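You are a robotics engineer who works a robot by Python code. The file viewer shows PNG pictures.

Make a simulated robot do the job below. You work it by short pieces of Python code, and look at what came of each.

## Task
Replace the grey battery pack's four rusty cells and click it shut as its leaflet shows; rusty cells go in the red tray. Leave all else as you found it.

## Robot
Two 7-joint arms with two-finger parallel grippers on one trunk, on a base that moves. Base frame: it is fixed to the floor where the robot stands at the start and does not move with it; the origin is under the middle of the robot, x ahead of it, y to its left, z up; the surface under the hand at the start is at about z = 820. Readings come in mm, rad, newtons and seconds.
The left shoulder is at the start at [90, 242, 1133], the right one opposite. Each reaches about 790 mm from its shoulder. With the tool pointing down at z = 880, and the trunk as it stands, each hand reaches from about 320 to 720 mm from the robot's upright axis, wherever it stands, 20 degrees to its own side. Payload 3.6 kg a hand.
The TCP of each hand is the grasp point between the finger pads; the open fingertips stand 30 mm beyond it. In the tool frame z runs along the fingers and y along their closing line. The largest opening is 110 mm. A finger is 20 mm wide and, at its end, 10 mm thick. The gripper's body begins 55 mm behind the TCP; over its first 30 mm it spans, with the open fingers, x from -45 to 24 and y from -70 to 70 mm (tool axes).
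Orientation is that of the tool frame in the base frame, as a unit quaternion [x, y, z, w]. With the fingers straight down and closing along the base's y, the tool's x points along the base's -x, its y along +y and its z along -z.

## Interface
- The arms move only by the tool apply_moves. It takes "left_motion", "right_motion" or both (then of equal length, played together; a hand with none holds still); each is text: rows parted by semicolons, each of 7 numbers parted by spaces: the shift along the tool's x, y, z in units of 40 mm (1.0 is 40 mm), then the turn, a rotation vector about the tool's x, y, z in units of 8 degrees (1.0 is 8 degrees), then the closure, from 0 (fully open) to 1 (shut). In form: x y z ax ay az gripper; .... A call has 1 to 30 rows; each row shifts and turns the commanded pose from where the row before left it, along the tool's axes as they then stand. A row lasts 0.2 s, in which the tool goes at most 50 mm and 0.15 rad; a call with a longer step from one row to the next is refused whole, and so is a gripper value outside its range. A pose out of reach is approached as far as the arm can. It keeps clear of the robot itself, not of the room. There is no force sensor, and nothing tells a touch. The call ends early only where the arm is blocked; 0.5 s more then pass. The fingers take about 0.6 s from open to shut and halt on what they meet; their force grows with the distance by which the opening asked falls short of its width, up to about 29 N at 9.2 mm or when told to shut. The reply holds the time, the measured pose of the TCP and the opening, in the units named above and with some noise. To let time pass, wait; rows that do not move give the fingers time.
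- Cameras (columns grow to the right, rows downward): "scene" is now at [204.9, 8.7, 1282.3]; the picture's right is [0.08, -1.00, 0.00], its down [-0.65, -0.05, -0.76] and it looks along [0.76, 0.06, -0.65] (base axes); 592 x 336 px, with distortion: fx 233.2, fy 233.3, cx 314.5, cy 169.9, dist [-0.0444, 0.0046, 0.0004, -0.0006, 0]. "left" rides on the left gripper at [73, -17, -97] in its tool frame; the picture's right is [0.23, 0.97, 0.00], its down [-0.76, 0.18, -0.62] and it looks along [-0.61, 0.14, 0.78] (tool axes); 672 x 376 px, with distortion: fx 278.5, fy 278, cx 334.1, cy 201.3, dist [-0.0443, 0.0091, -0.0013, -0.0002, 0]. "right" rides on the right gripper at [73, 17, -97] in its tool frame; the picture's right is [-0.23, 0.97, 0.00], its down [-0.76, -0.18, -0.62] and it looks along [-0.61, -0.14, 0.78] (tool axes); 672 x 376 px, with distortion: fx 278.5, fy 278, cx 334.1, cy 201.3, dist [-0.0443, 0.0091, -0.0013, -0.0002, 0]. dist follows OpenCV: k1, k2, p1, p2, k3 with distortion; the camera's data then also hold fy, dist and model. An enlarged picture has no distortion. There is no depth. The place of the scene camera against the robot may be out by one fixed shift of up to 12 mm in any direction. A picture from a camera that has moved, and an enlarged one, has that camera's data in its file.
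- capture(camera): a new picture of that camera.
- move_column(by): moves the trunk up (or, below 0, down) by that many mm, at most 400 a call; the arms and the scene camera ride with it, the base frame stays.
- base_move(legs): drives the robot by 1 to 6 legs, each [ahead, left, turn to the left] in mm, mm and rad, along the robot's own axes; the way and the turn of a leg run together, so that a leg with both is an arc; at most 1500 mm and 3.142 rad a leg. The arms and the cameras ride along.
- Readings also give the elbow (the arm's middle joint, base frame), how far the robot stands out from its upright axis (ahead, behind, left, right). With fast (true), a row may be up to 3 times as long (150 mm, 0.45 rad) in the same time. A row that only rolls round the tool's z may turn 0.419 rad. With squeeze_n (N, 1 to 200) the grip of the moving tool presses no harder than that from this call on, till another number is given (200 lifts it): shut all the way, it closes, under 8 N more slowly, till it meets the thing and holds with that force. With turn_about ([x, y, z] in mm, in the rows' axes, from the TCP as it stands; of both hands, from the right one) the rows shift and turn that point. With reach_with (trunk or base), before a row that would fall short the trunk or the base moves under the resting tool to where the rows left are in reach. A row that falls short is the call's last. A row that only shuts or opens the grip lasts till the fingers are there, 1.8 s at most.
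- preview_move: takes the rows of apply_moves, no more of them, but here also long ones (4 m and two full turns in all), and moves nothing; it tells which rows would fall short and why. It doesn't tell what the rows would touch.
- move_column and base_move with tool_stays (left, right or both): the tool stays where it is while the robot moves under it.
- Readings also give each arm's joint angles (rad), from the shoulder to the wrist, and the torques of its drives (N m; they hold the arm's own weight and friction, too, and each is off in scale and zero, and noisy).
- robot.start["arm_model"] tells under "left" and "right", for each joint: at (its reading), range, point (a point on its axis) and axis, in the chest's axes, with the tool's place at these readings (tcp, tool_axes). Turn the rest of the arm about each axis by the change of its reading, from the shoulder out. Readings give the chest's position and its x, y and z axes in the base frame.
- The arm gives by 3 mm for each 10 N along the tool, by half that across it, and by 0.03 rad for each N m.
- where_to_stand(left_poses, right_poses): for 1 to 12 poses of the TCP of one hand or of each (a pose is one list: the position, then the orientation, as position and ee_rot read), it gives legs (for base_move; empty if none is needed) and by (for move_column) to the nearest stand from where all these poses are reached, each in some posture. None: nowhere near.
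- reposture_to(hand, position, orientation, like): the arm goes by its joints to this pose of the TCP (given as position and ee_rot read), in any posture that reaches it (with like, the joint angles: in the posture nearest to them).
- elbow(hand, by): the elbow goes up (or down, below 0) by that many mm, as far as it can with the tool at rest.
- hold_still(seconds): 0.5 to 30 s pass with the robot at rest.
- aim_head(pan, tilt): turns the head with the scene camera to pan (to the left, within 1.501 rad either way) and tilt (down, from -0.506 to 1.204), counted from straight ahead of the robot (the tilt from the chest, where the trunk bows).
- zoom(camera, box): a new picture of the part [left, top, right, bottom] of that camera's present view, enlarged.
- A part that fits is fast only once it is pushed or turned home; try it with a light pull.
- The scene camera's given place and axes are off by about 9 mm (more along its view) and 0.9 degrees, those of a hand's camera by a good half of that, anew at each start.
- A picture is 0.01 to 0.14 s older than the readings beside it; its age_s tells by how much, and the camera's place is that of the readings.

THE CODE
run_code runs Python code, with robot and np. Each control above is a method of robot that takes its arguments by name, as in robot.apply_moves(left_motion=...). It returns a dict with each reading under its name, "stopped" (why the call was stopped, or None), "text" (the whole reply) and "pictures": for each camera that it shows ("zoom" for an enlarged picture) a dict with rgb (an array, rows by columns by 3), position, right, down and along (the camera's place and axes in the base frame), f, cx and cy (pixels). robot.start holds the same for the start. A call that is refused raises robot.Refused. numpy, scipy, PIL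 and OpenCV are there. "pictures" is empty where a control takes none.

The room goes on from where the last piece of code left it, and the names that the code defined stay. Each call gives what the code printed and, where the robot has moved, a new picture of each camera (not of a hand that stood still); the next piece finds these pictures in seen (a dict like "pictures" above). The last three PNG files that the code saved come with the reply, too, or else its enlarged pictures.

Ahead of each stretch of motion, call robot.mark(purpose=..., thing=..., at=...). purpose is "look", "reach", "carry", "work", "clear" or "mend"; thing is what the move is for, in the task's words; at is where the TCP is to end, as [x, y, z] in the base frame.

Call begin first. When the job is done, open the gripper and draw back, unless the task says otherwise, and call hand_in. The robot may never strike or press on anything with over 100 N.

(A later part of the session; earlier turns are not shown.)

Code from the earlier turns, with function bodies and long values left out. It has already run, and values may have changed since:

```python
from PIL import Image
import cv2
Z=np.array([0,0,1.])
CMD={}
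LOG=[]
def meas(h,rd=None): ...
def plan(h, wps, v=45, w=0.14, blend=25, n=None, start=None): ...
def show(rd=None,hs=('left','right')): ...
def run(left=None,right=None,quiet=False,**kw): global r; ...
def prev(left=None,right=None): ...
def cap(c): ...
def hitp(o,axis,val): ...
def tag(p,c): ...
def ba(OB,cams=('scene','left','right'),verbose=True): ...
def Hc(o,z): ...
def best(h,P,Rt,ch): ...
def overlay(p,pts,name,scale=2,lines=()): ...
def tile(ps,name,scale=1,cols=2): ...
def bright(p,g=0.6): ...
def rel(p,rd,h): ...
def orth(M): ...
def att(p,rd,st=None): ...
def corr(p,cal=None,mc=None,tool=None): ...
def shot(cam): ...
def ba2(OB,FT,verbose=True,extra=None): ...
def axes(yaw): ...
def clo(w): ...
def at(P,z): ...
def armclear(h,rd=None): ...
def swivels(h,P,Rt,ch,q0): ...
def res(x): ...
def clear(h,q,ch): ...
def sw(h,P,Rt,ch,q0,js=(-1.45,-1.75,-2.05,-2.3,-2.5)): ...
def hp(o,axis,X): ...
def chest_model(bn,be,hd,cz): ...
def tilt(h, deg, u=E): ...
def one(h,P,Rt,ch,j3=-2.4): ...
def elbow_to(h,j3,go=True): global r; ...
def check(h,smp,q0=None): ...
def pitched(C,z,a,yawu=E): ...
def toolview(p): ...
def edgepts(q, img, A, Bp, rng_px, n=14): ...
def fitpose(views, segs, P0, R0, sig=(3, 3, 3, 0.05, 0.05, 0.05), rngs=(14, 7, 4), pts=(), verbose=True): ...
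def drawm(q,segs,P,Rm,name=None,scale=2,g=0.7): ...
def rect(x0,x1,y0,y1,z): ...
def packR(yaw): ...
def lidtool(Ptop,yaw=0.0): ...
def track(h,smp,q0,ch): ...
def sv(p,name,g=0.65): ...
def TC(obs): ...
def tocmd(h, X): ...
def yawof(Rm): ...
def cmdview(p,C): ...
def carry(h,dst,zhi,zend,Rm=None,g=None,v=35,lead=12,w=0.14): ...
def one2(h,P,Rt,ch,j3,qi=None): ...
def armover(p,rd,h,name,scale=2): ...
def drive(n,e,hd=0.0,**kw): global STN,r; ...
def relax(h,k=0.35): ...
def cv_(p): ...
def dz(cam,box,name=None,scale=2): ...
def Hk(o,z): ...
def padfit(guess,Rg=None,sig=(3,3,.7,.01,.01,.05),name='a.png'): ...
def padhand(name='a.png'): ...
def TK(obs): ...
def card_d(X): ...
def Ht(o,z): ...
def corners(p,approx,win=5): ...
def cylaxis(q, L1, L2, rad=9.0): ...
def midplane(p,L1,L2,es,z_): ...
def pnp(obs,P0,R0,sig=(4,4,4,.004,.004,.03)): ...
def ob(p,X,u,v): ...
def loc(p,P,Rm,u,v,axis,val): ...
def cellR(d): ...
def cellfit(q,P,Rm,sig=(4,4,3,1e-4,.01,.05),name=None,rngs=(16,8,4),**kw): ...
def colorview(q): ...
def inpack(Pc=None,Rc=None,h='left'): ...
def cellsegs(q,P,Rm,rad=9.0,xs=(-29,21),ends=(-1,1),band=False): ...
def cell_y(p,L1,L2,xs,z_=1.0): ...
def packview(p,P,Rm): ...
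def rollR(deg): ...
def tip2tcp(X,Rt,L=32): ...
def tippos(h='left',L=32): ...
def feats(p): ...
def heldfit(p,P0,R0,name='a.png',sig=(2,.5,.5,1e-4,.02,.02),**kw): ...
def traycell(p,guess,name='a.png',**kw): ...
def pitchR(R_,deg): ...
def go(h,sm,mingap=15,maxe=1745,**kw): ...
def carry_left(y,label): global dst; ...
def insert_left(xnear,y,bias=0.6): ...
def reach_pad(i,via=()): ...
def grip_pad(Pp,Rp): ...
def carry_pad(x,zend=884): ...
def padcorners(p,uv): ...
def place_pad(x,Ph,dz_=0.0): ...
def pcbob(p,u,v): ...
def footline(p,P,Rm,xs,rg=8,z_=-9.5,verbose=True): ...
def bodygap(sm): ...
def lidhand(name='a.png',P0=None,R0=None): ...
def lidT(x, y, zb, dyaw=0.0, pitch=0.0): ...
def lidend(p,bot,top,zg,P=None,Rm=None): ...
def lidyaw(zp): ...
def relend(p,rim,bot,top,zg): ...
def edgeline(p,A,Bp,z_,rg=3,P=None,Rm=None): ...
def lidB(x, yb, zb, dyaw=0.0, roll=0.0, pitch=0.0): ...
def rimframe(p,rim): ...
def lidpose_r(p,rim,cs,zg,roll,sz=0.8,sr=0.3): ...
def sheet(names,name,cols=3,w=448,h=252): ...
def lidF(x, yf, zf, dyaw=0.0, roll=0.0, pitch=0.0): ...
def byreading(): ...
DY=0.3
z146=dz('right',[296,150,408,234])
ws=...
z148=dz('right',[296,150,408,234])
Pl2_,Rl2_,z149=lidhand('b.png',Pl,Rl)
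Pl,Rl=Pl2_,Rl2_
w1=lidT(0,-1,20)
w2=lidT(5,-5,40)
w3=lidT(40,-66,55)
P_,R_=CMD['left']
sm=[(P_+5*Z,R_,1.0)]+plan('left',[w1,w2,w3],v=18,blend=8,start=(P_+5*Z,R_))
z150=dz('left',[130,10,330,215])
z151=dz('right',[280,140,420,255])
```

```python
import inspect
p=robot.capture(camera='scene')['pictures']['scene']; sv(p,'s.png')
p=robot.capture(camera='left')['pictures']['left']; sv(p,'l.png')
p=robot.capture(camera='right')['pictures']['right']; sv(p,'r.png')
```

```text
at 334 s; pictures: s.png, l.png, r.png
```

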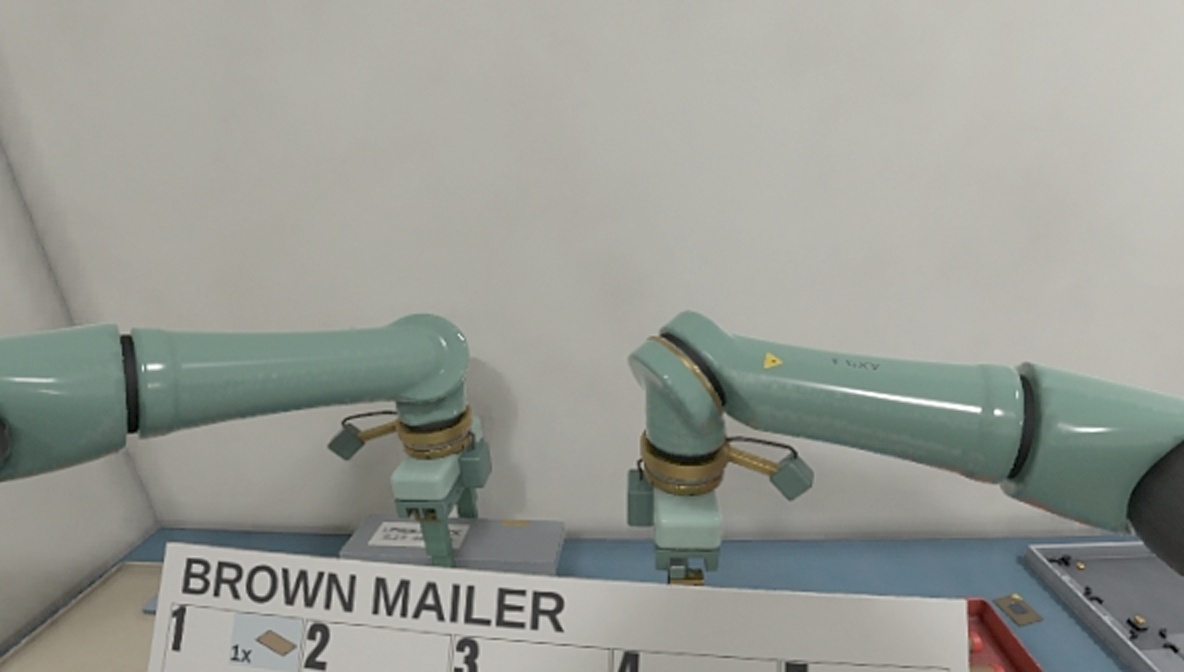

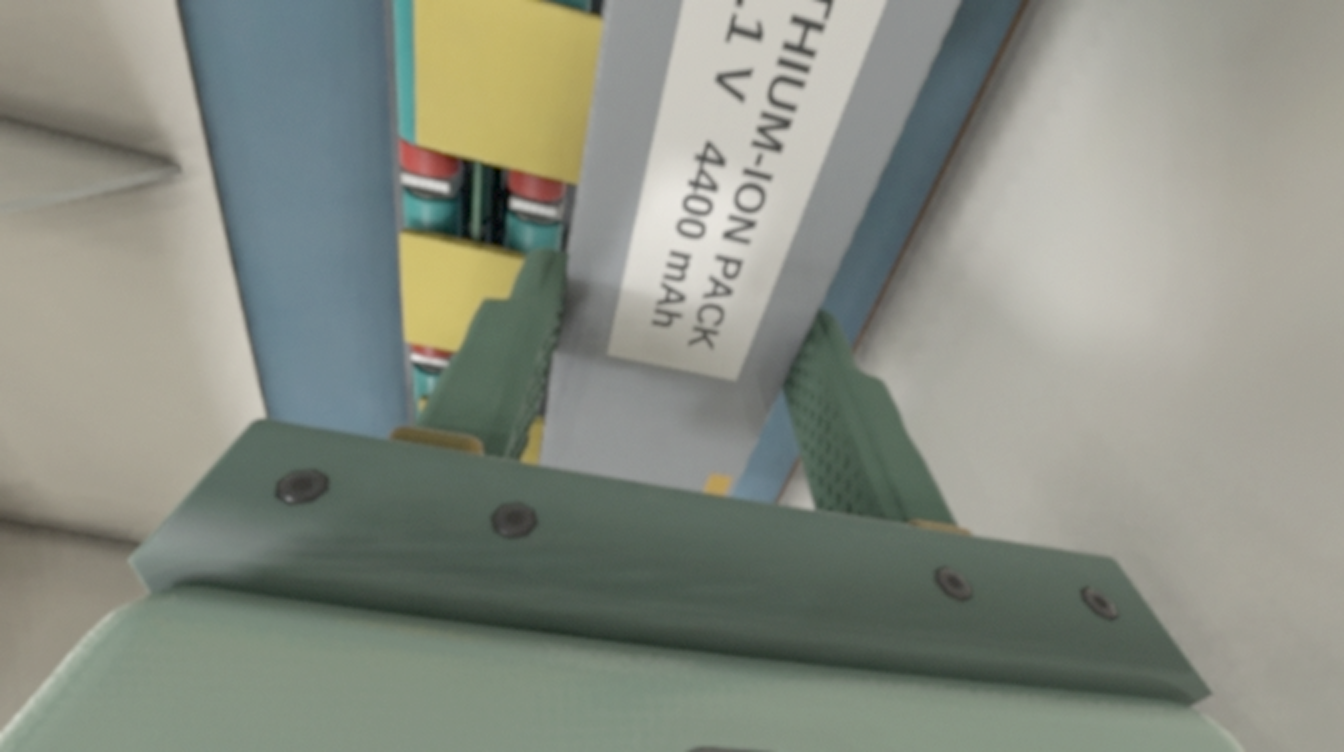

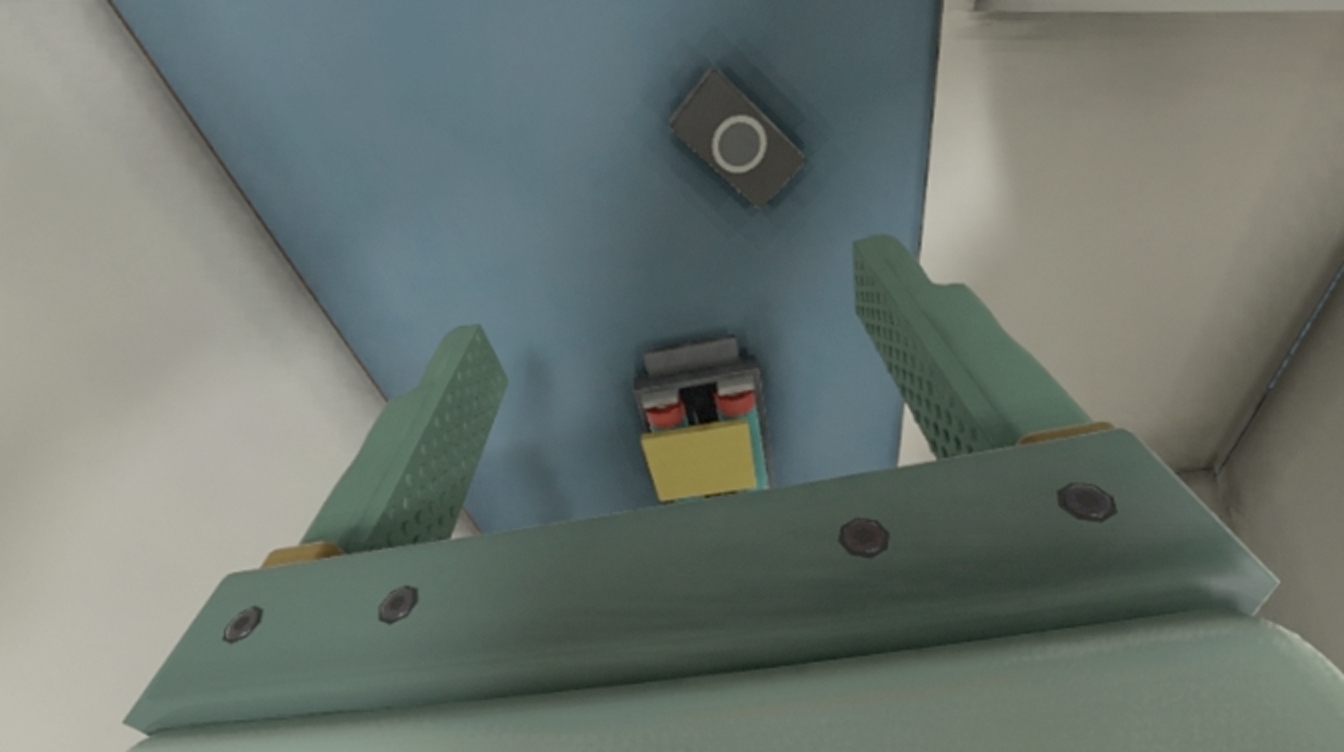

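```python
import os
names=[k for k,v in globals().items() if isinstance(v,dict) and 'rgb' in v]
print(len(names),names)
print(sorted(os.listdir('.')))
zr=dz('right',[296,150,408,270]); sv(zr,'a.png')
zl=dz('left',[130,0,400,230]); sv(zl,'b.png')
```

```text
221 ['s1', 's2', 'p', 'z', 's3', 's4', 's5', 'sr5', 'sl5', 'zs', 's6', 's7', 'sr7', 'sl7', 'z7a', 'z7b', 'z7c', 's8', 'sl9', 'z9a', 'z9b', 'zz', 'sc0', 'sr0', 's10', 'sl10', 'sr10', 'z10a', 'z10b', 'z10c', 's11', 'sr11', 'sl11', 'z11a', 'z11b', 'z11c', 'sr12', 'z12', 'z13l', 'z13r', 's13', 'sl13', 'sr13', 'fl1', 'fl2', 'fr1', 'fr2', 'z14', 's14', 'z14s', 'z15', 'z15r', 'z16', 'z17', 'zz2', 'z18', 'z19', 'z20', 'z20l', 'z21', 'z21l', 'zl', 'z22', 'z22l', 'z23l', 'z23', 'sl24', 'z24l', 'z24r', 'z24a', 'z24b', 'z24c', 'z25l', 'z25a', 'z25b', 'z26', 'z26b', 'z26c', 'zp', 'zp2', 'zq', 'z27', 'zp3', 'zlid', 'z28a', 'z28b', 'z29', '_', 'z30a', 'z30b', 'z31', 'z31r', 'z32', 'z33', 'z33b', 'z34', 'z35', 'z36', 'z37', 'z38', 'z39', 'z40', 'z41', 'z42', 'z43', 'z44', 'z45', 'z46', 'z47', 'z48', 'z49', 'z50', 'z51', 'z52', 'z53', 'z54', 'z55', 'z56', 'z57', 'z57a', 'z57b', 'z58', 'z59', 'z60', 'z61', 'z62', 'z63', 'z64', 'z65', 'z66', 'z67', 'z68', 'z69', 'z70', 'z71', 'z72', 'z73', 'z74', 'z75', 'z76', 'z77', 'z78', 'z79', 'z80', 'v80', 'v69', 'v68', 'z81', 'z82', 'z83', 'z84', 'z85', 'z86', 'z87', 'z88', 'z89', 'z90', 'z91', 'z92', 'z93', 'z94', 'z95', 'z96', 'z97', 'z98', 'z99', 'z100', 'z101', 'z101b', 'z102', 'z103', 'z104', 'z105', 'z106', 'z107', 'z108', 'z109', 'z110', 'z111', 'z112', 'z113', 'z114', 'z115', 'z116', 'z117', 'z118', 'z119', 'z120', 'z121', 'zq_', 'z122', 'z123', 'zw', 'z124', 'z125', 'z126', 'z127', 'z128', 'z129', 'z130', 'z131', 'z132', 'z133', 'z134', 'z135', 'z136', 'z137', 'z138', 'z139', 'z140', 'z141',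 'z142', 'z143', 'z144', 'z145', 'z146', 'z147', 'z148', 'z149', 'z150', 'z151']
['.link', '.mark', '.new', '.shown', 'a.png', 'b.png', 'c.png', 'l.png', 'now.json', 'pics', 'printed.txt', 'r.png', 's.png']
at 334 s; pictures: a.png, b.png
```

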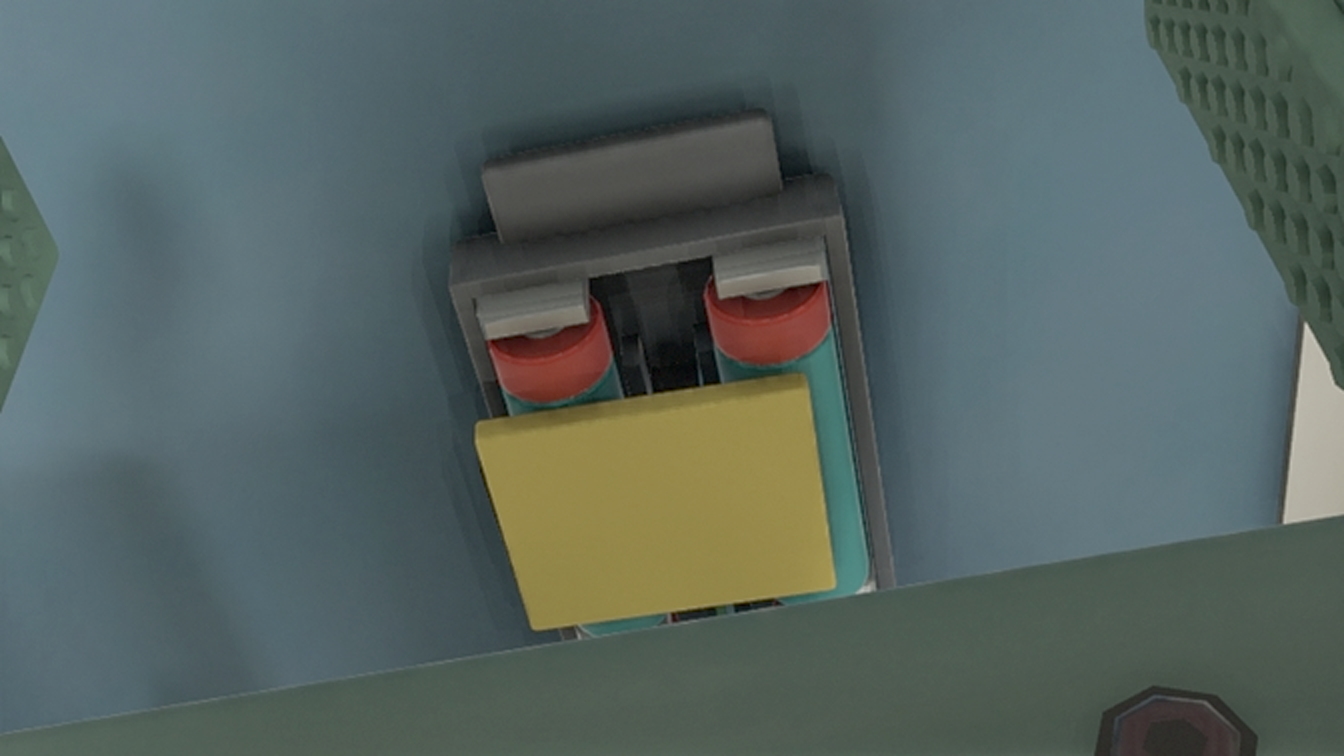

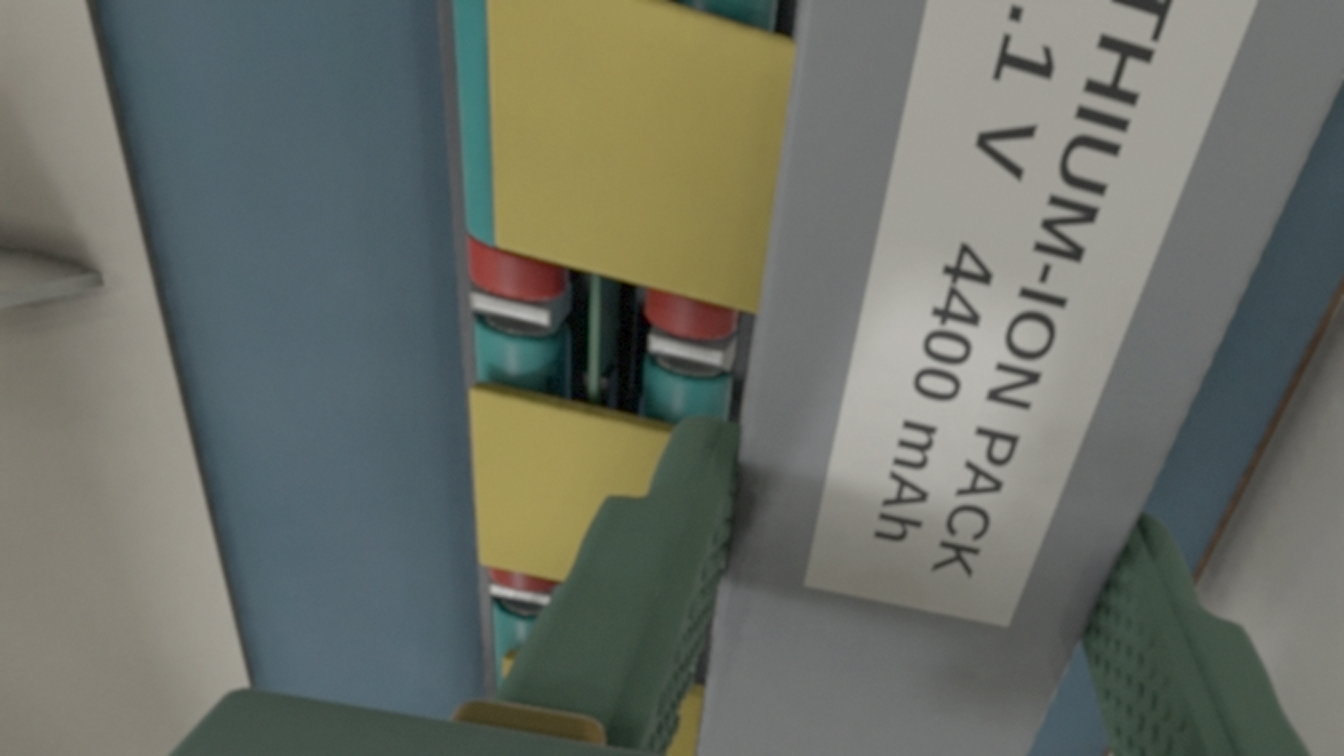

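```python
sheet(['z7a','z7b','z7c','z9a','z9b','z10a','z10b','z10c','z11a','z11b','z11c','z12'],'a.png')
sheet(['z13l','z13r','z14','z14s','z15','z15r','z16','z17','z18','z19','z20','z20l'],'b.png')
sheet(['z21','z21l','z22','z22l','z23l','z23','z24l','z24r','z24a','z24b','z24c','z25l'],'c.png')
```

```text
at 334 s; pictures: a.png, b.png, c.png
```

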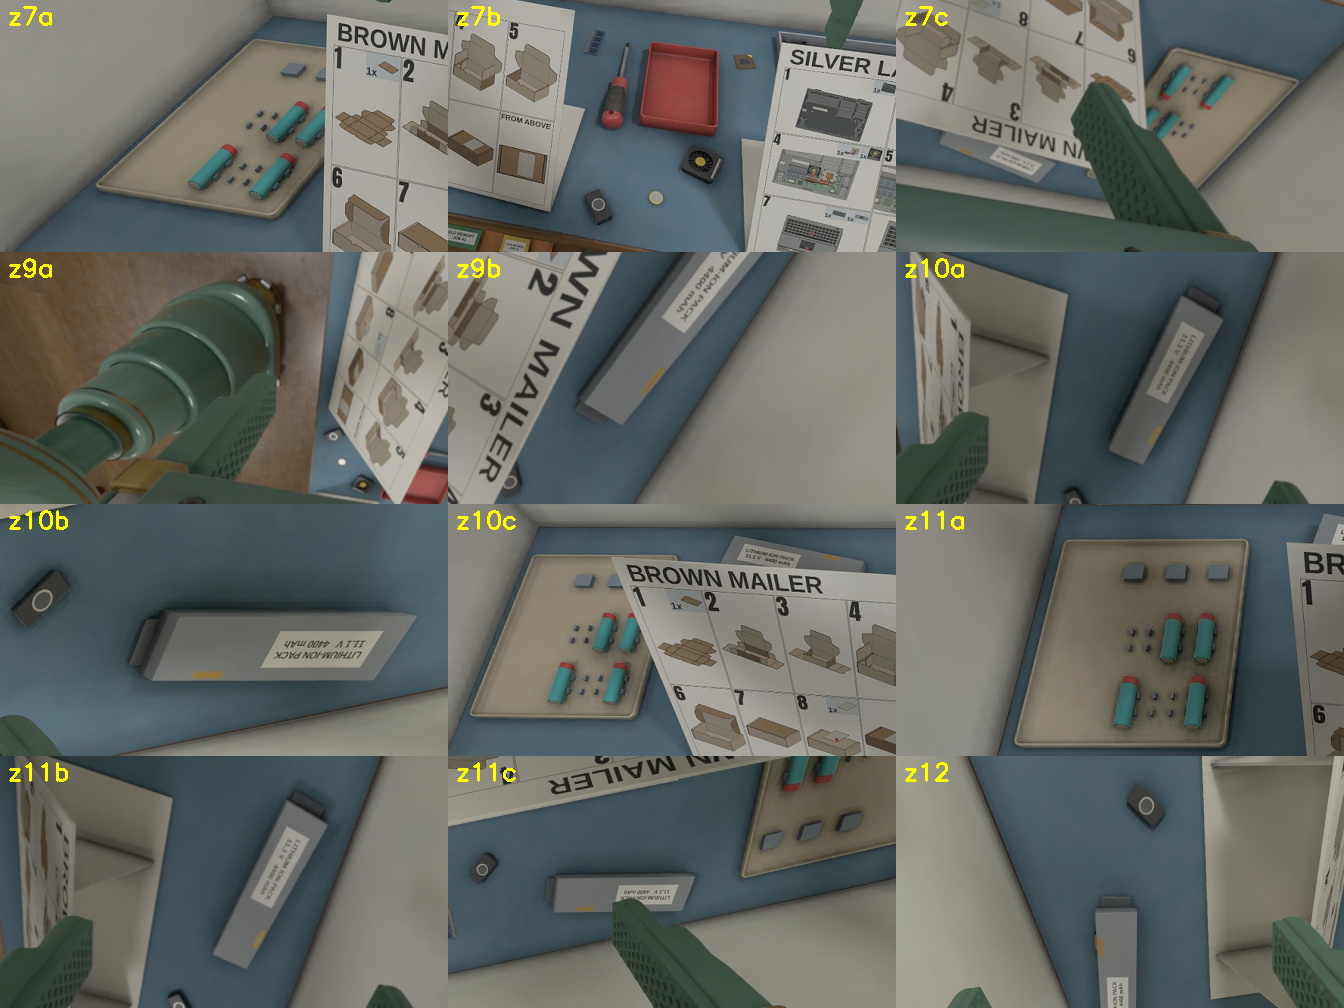

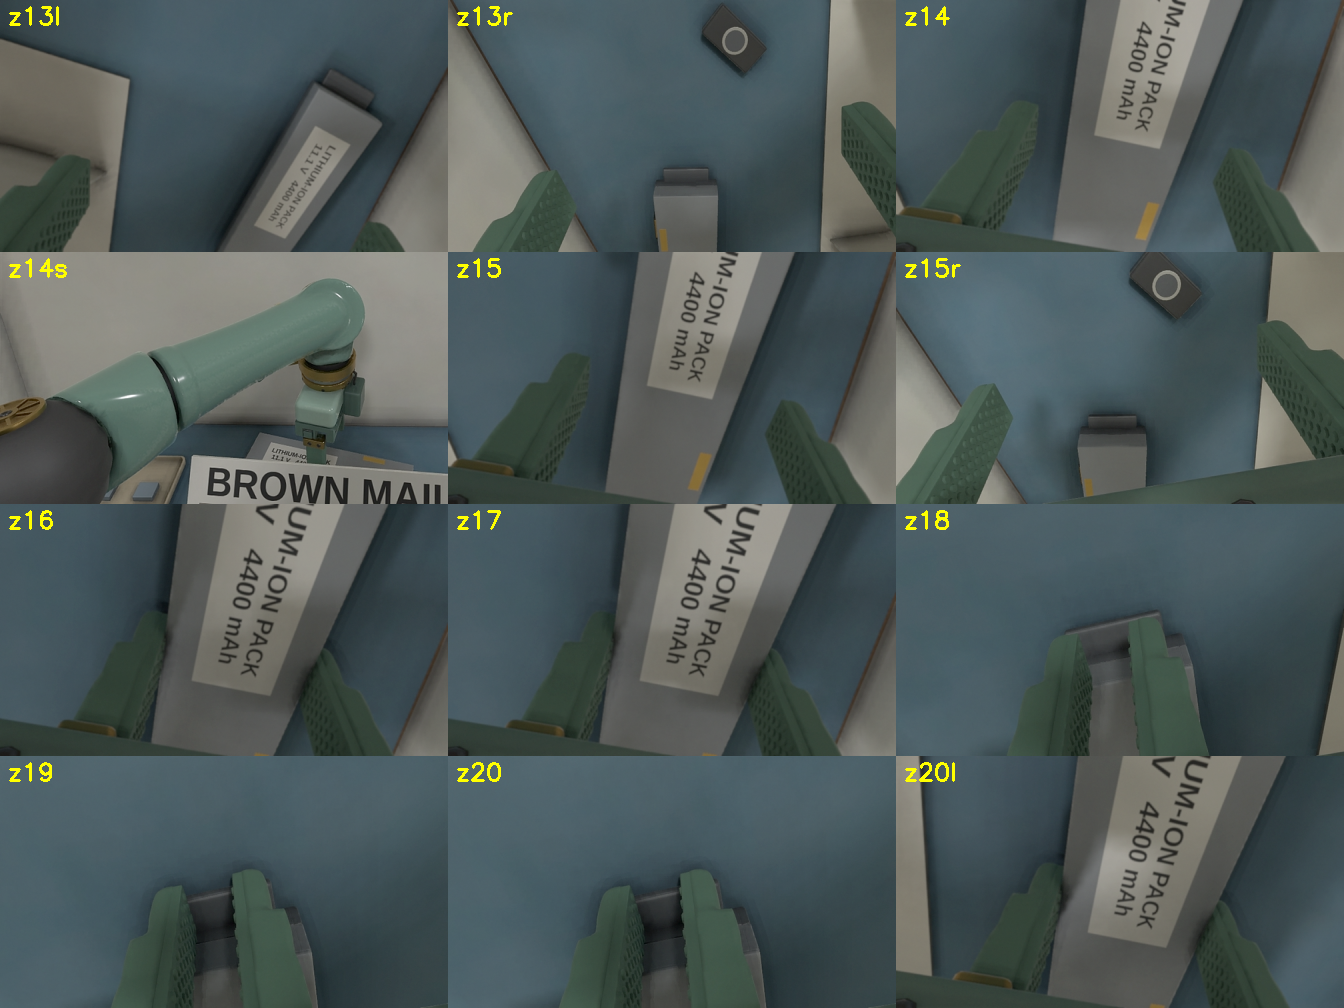

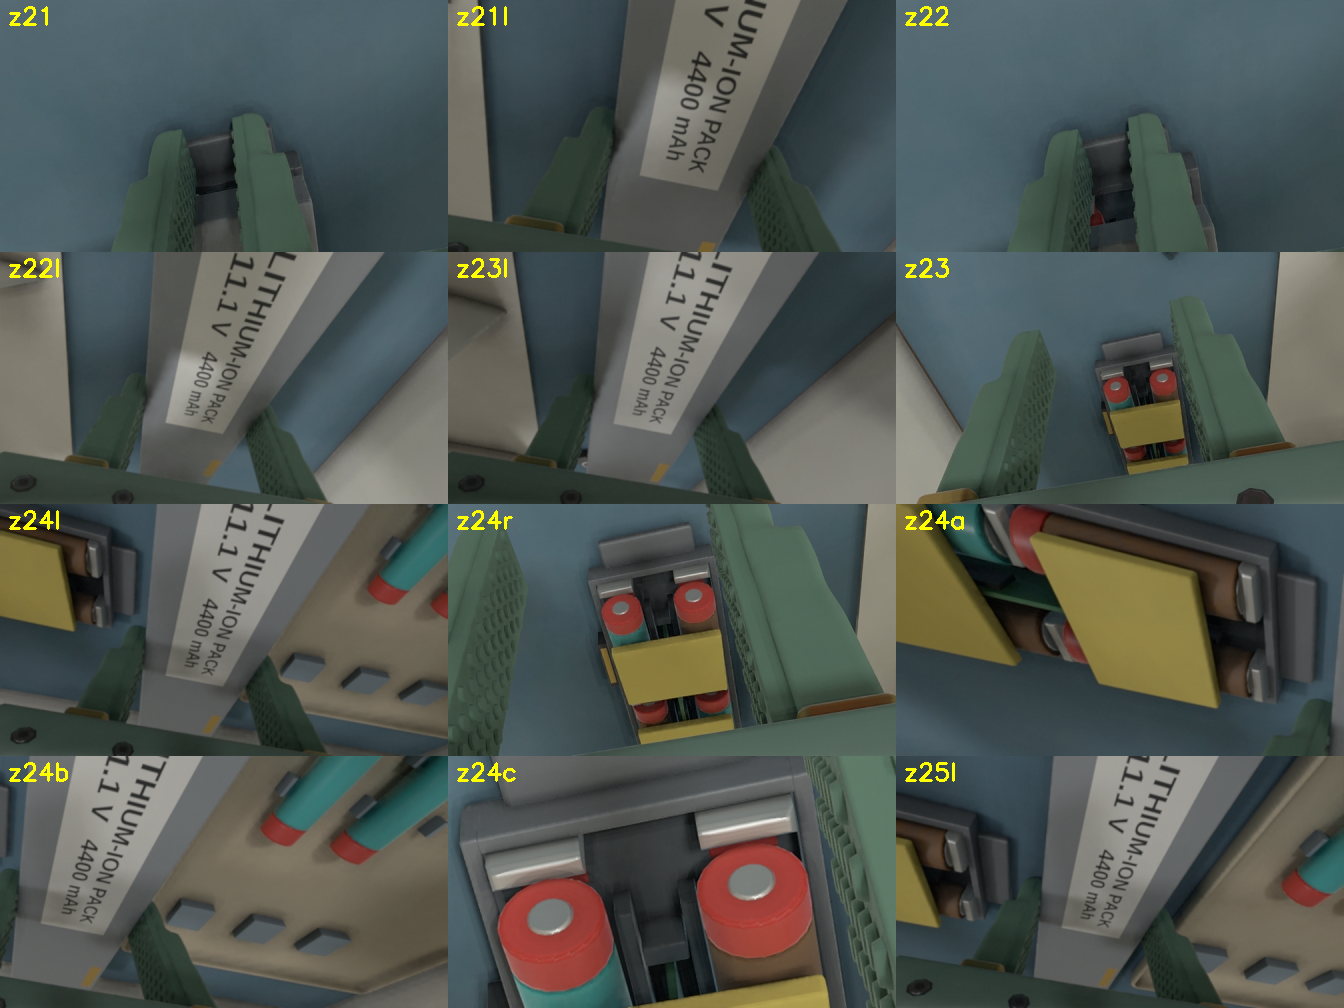

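```python
sheet(['s1','s2','z','s3','s4','s5','sr5','sl5','zs','s6','s7','s8'],'a.png')
print(len(os.listdir('pics')),sorted(os.listdir('pics'))[:60])
```

```text
1268 ['000_left.json', '000_left.png', '000_right.json', '000_right.png', '000_scene.json', '000_scene.png', '001_left.json', '001_left.png', '001_right.json', '001_right.png', '001_scene.json', '001_scene.png', '003_left.json', '003_left.png', '003_right.json', '003_right.png', '003_scene.json', '003_scene.png', '005_left.json', '005_left.png', '005_right.json', '005_right.png', '005_scene.json', '005_scene.png', '006_zoom.json', '006_zoom.png', '008_scene.json', '008_scene.png', '009_zoom.json', '009_zoom.png', '010_left.json', '010_left.png', '010_right.json', '010_right.png', '010_scene.json', '010_scene.png', '011_zoom.json', '011_zoom.png', '012_zoom.json', '012_zoom.png', '014_scene.json', '014_scene.png', '015_left.json', '015_left.png', '015_right.json', '015_right.png', '015_scene.json', '015_scene.png', '018_left.json', '018_left.png', '018_right.json', '018_right.png', '018_scene.json', '018_scene.png', '019_zoom.json', '019_zoom.png', '020_zoom.json', '020_zoom.png', '021_zoom.json', '021_zoom.png']
at 334 s; pictures: a.png
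```

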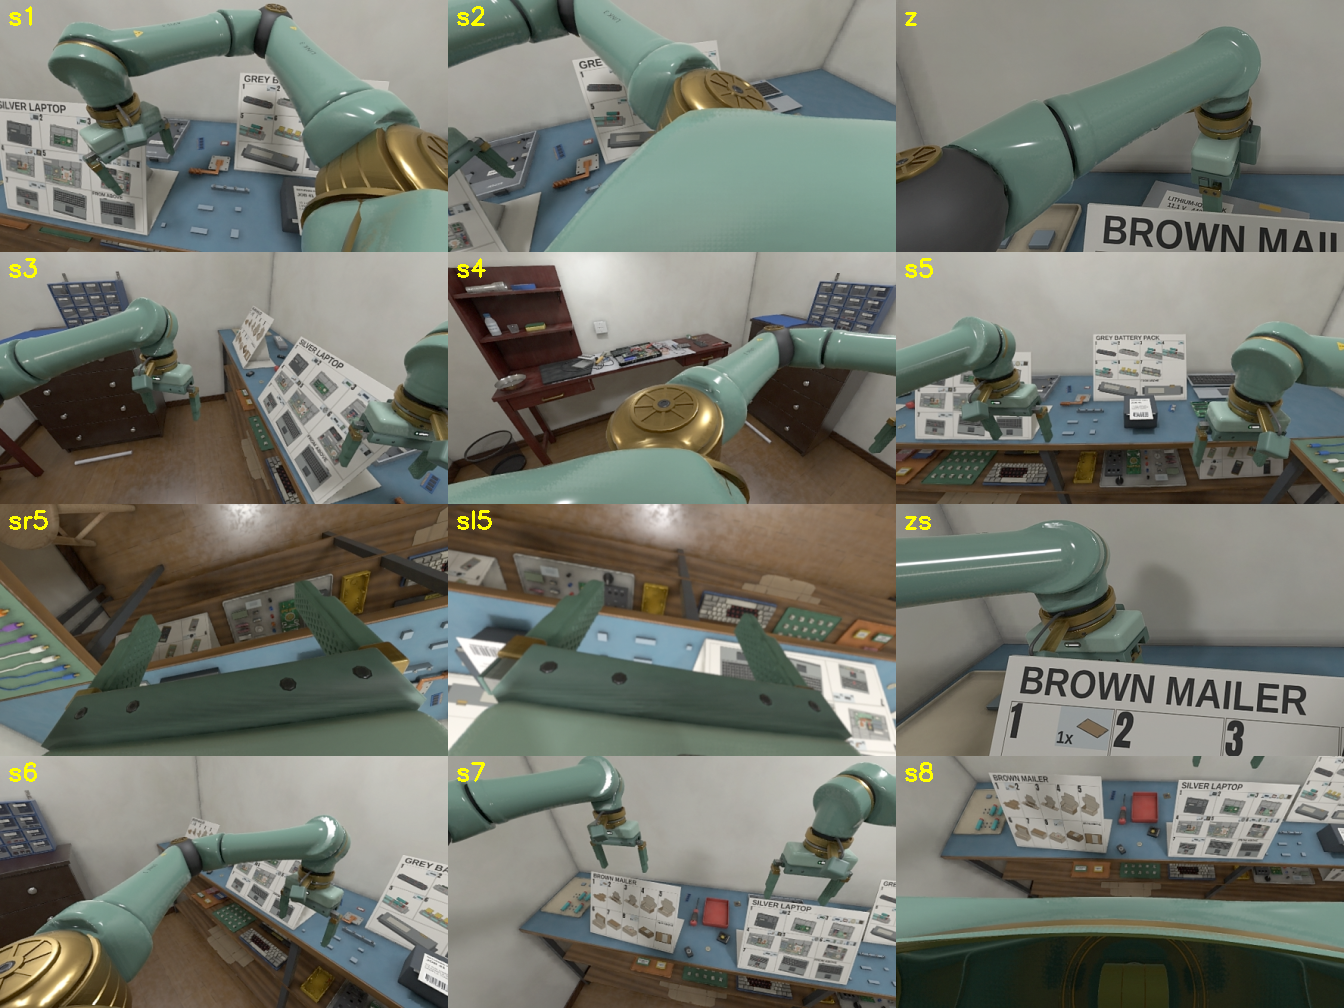

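```python
fs=[f for f in sorted(os.listdir('pics'),key=lambda s:int(s.split('_')[0])) if f.endswith('zoom.png')][:12]
print(fs)
ims=[]
for f in fs:
    im=np.array(Image.open('pics/'+f).convert('RGB')); im=cv2.resize(im,(448,252),interpolation=cv2.INTER_AREA).copy(); cv2.putText(im,f,(8,24),0,.8,(255,0,0),2); ims.append(im)
tile(ims,'a.png',cols=3)
```

```text
['006_zoom.png', '009_zoom.png', '011_zoom.png', '012_zoom.png', '019_zoom.png', '020_zoom.png', '021_zoom.png', '022_zoom.png', '023_zoom.png', '024_zoom.png', '025_zoom.png', '026_zoom.png']
at 334 s; pictures: a.png
```

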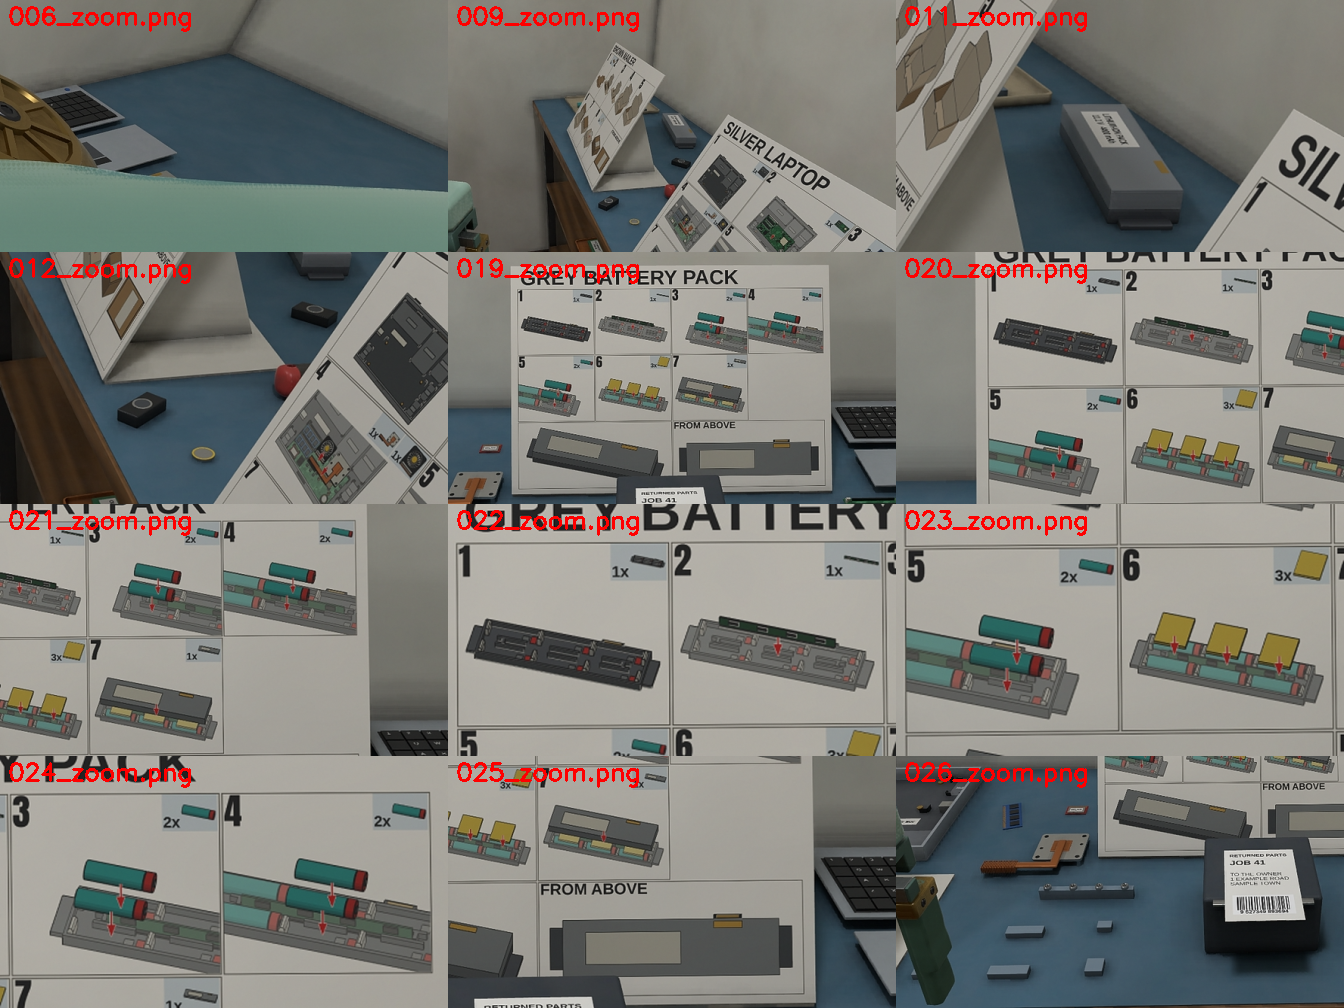

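```python
def ld(f): return np.array(Image.open('pics/'+f).convert('RGB'))
def big(f,box,name,g=0.75,W_=1344):
    im=ld(f); x0,y0,x1,y1=box; c=im[y0:y1,x0:x1].astype(float)/255
    c=(np.clip(c,0,1)**g*255).astype(np.uint8); s=W_/c.shape[1]
    Image.fromarray(cv2.resize(c,None,fx=s,fy=s,interpolation=cv2.INTER_CUBIC)).save(name)
print(ld('025_zoom.png').shape)
H_,W0=ld('025_zoom.png').shape[:2]
big('025_zoom.png',(0,0,int(W0*.6),int(H_*.55)),'a.png')
big('023_zoom.png',(int(W0*.45),int(H_*.15),W0,int(H_*.9)),'b.png')
big('011_zoom.png',(int(W0*.25),int(H_*.35),int(W0*.8),H_),'c.png',g=.55)
```

```text
(335, 592, 3)
at 334 s; pictures: a.png, b.png, c.png
```

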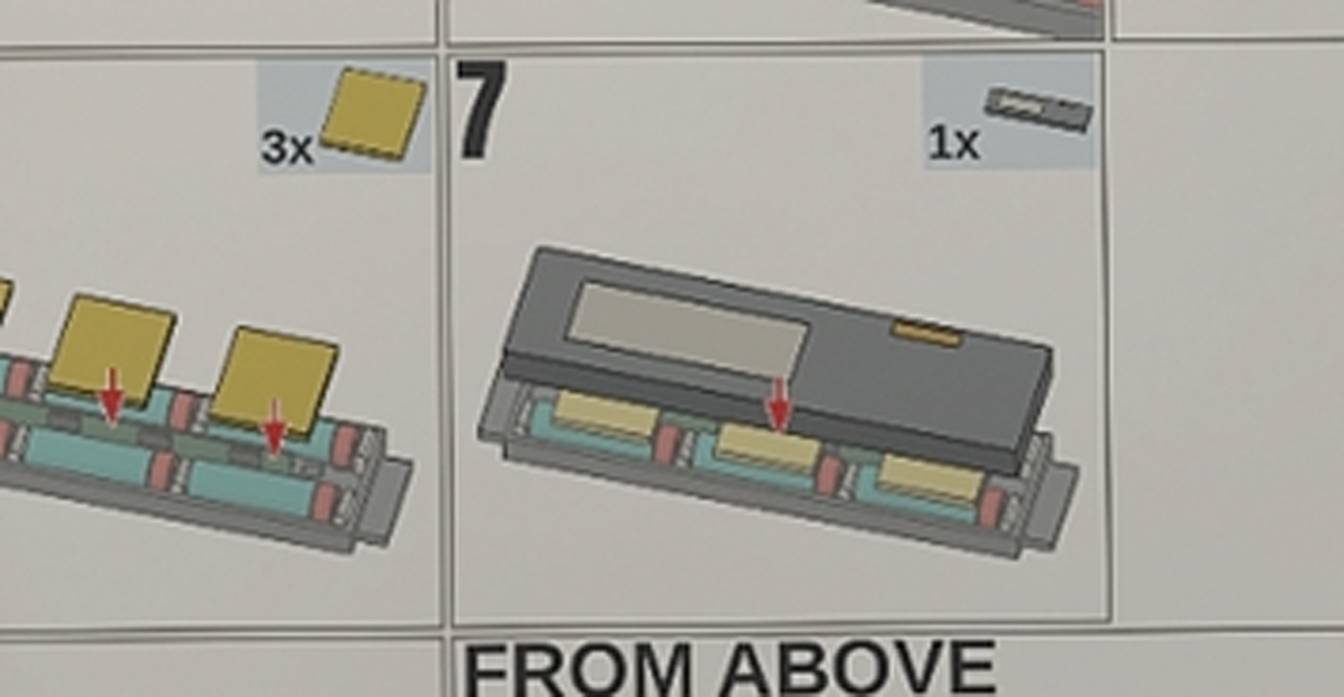

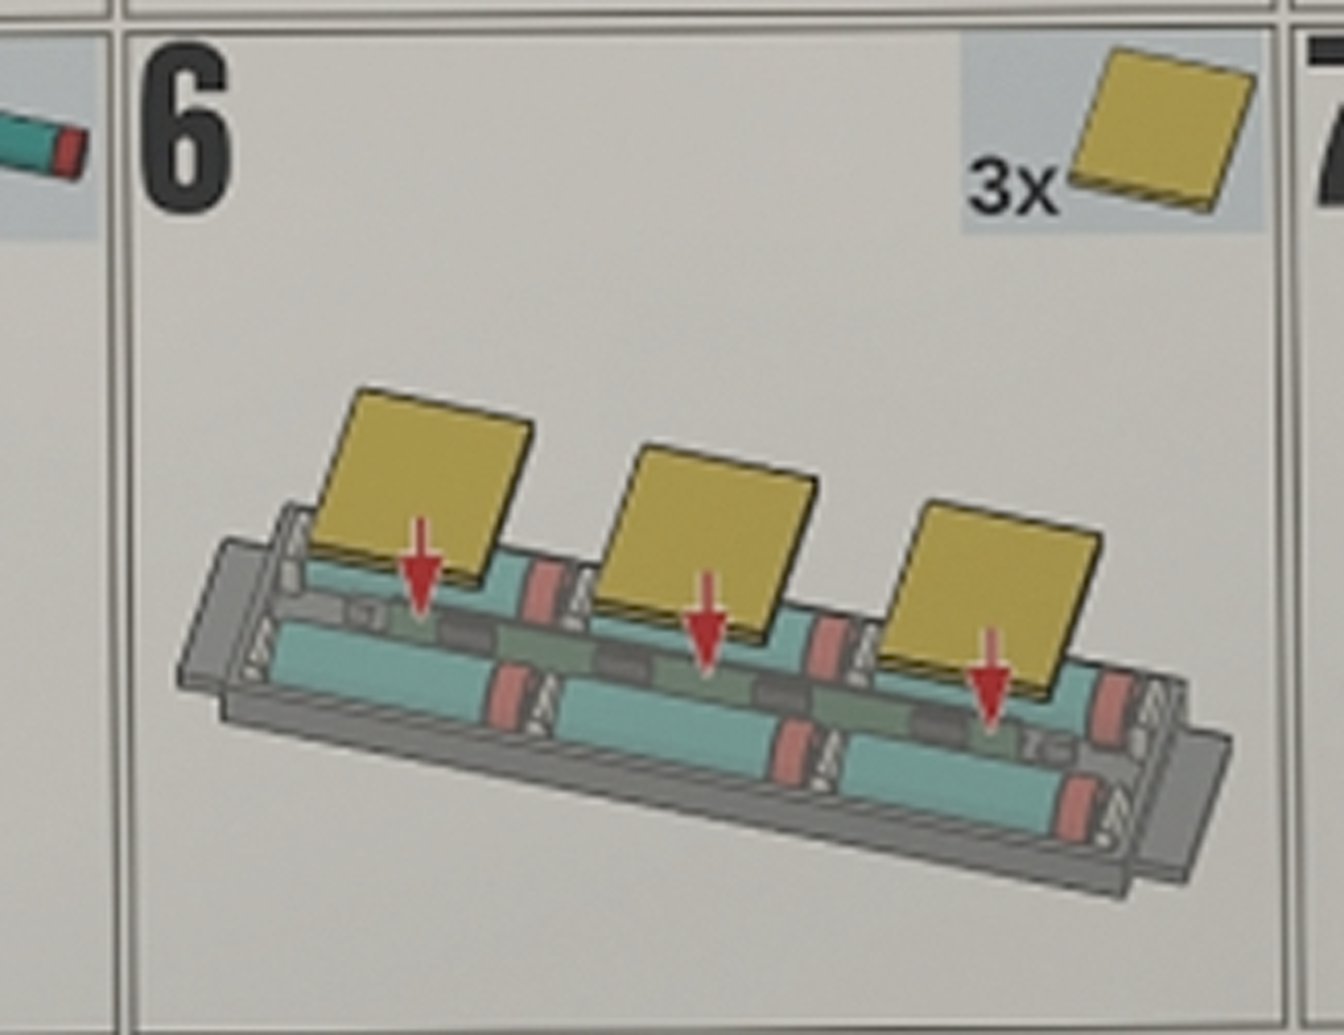

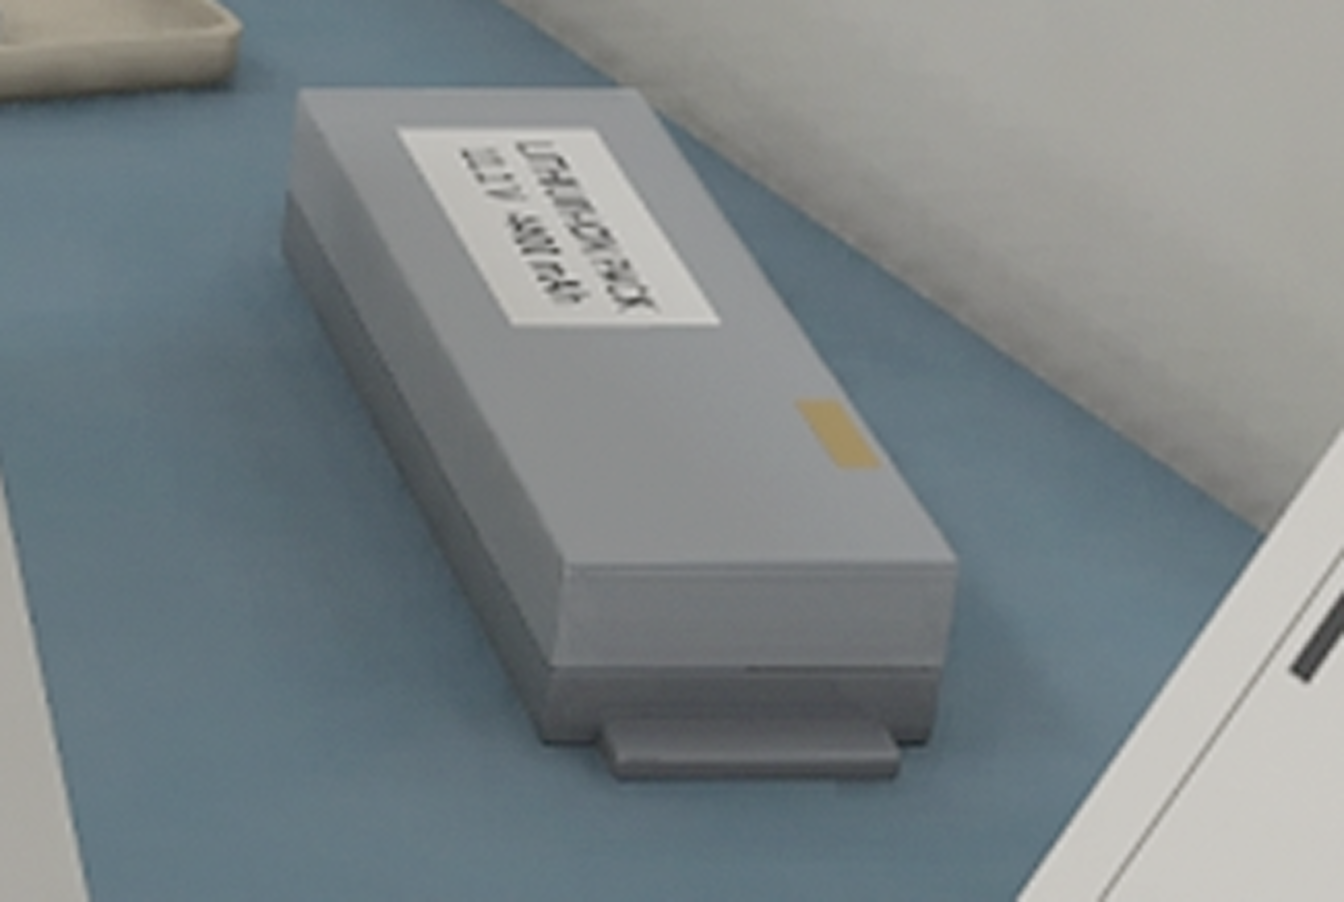

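```python
print(type(LOG),len(LOG)); print(LOG[-1] if not isinstance(LOG[-1],dict) else list(LOG[-1].keys()))
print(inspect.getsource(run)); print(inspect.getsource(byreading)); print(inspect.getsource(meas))
sheet(['z%d'%i for i in range(128,140)],'a.png')
sheet(['z%d'%i for i in range(140,152)],'b.png')
```

```text
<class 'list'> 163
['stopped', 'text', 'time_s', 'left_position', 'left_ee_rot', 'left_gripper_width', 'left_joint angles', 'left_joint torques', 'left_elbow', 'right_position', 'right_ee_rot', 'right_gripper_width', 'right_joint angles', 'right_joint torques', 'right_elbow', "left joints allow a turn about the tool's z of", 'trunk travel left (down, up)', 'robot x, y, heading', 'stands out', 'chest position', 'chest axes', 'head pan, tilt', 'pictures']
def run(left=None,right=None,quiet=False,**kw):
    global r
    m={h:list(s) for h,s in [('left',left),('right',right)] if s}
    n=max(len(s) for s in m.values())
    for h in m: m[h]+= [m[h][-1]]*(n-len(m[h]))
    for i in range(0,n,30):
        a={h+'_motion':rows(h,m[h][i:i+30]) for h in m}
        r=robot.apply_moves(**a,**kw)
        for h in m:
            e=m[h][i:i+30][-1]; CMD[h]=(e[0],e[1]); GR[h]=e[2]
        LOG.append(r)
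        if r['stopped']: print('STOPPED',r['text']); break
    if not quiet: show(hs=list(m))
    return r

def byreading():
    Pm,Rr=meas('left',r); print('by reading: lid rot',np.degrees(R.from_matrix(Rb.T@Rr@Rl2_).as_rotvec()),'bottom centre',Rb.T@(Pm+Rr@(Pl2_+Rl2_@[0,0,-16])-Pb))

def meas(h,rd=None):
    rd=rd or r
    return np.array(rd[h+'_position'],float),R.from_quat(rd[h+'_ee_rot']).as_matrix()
at 334 s; pictures: a.png, b.png
```

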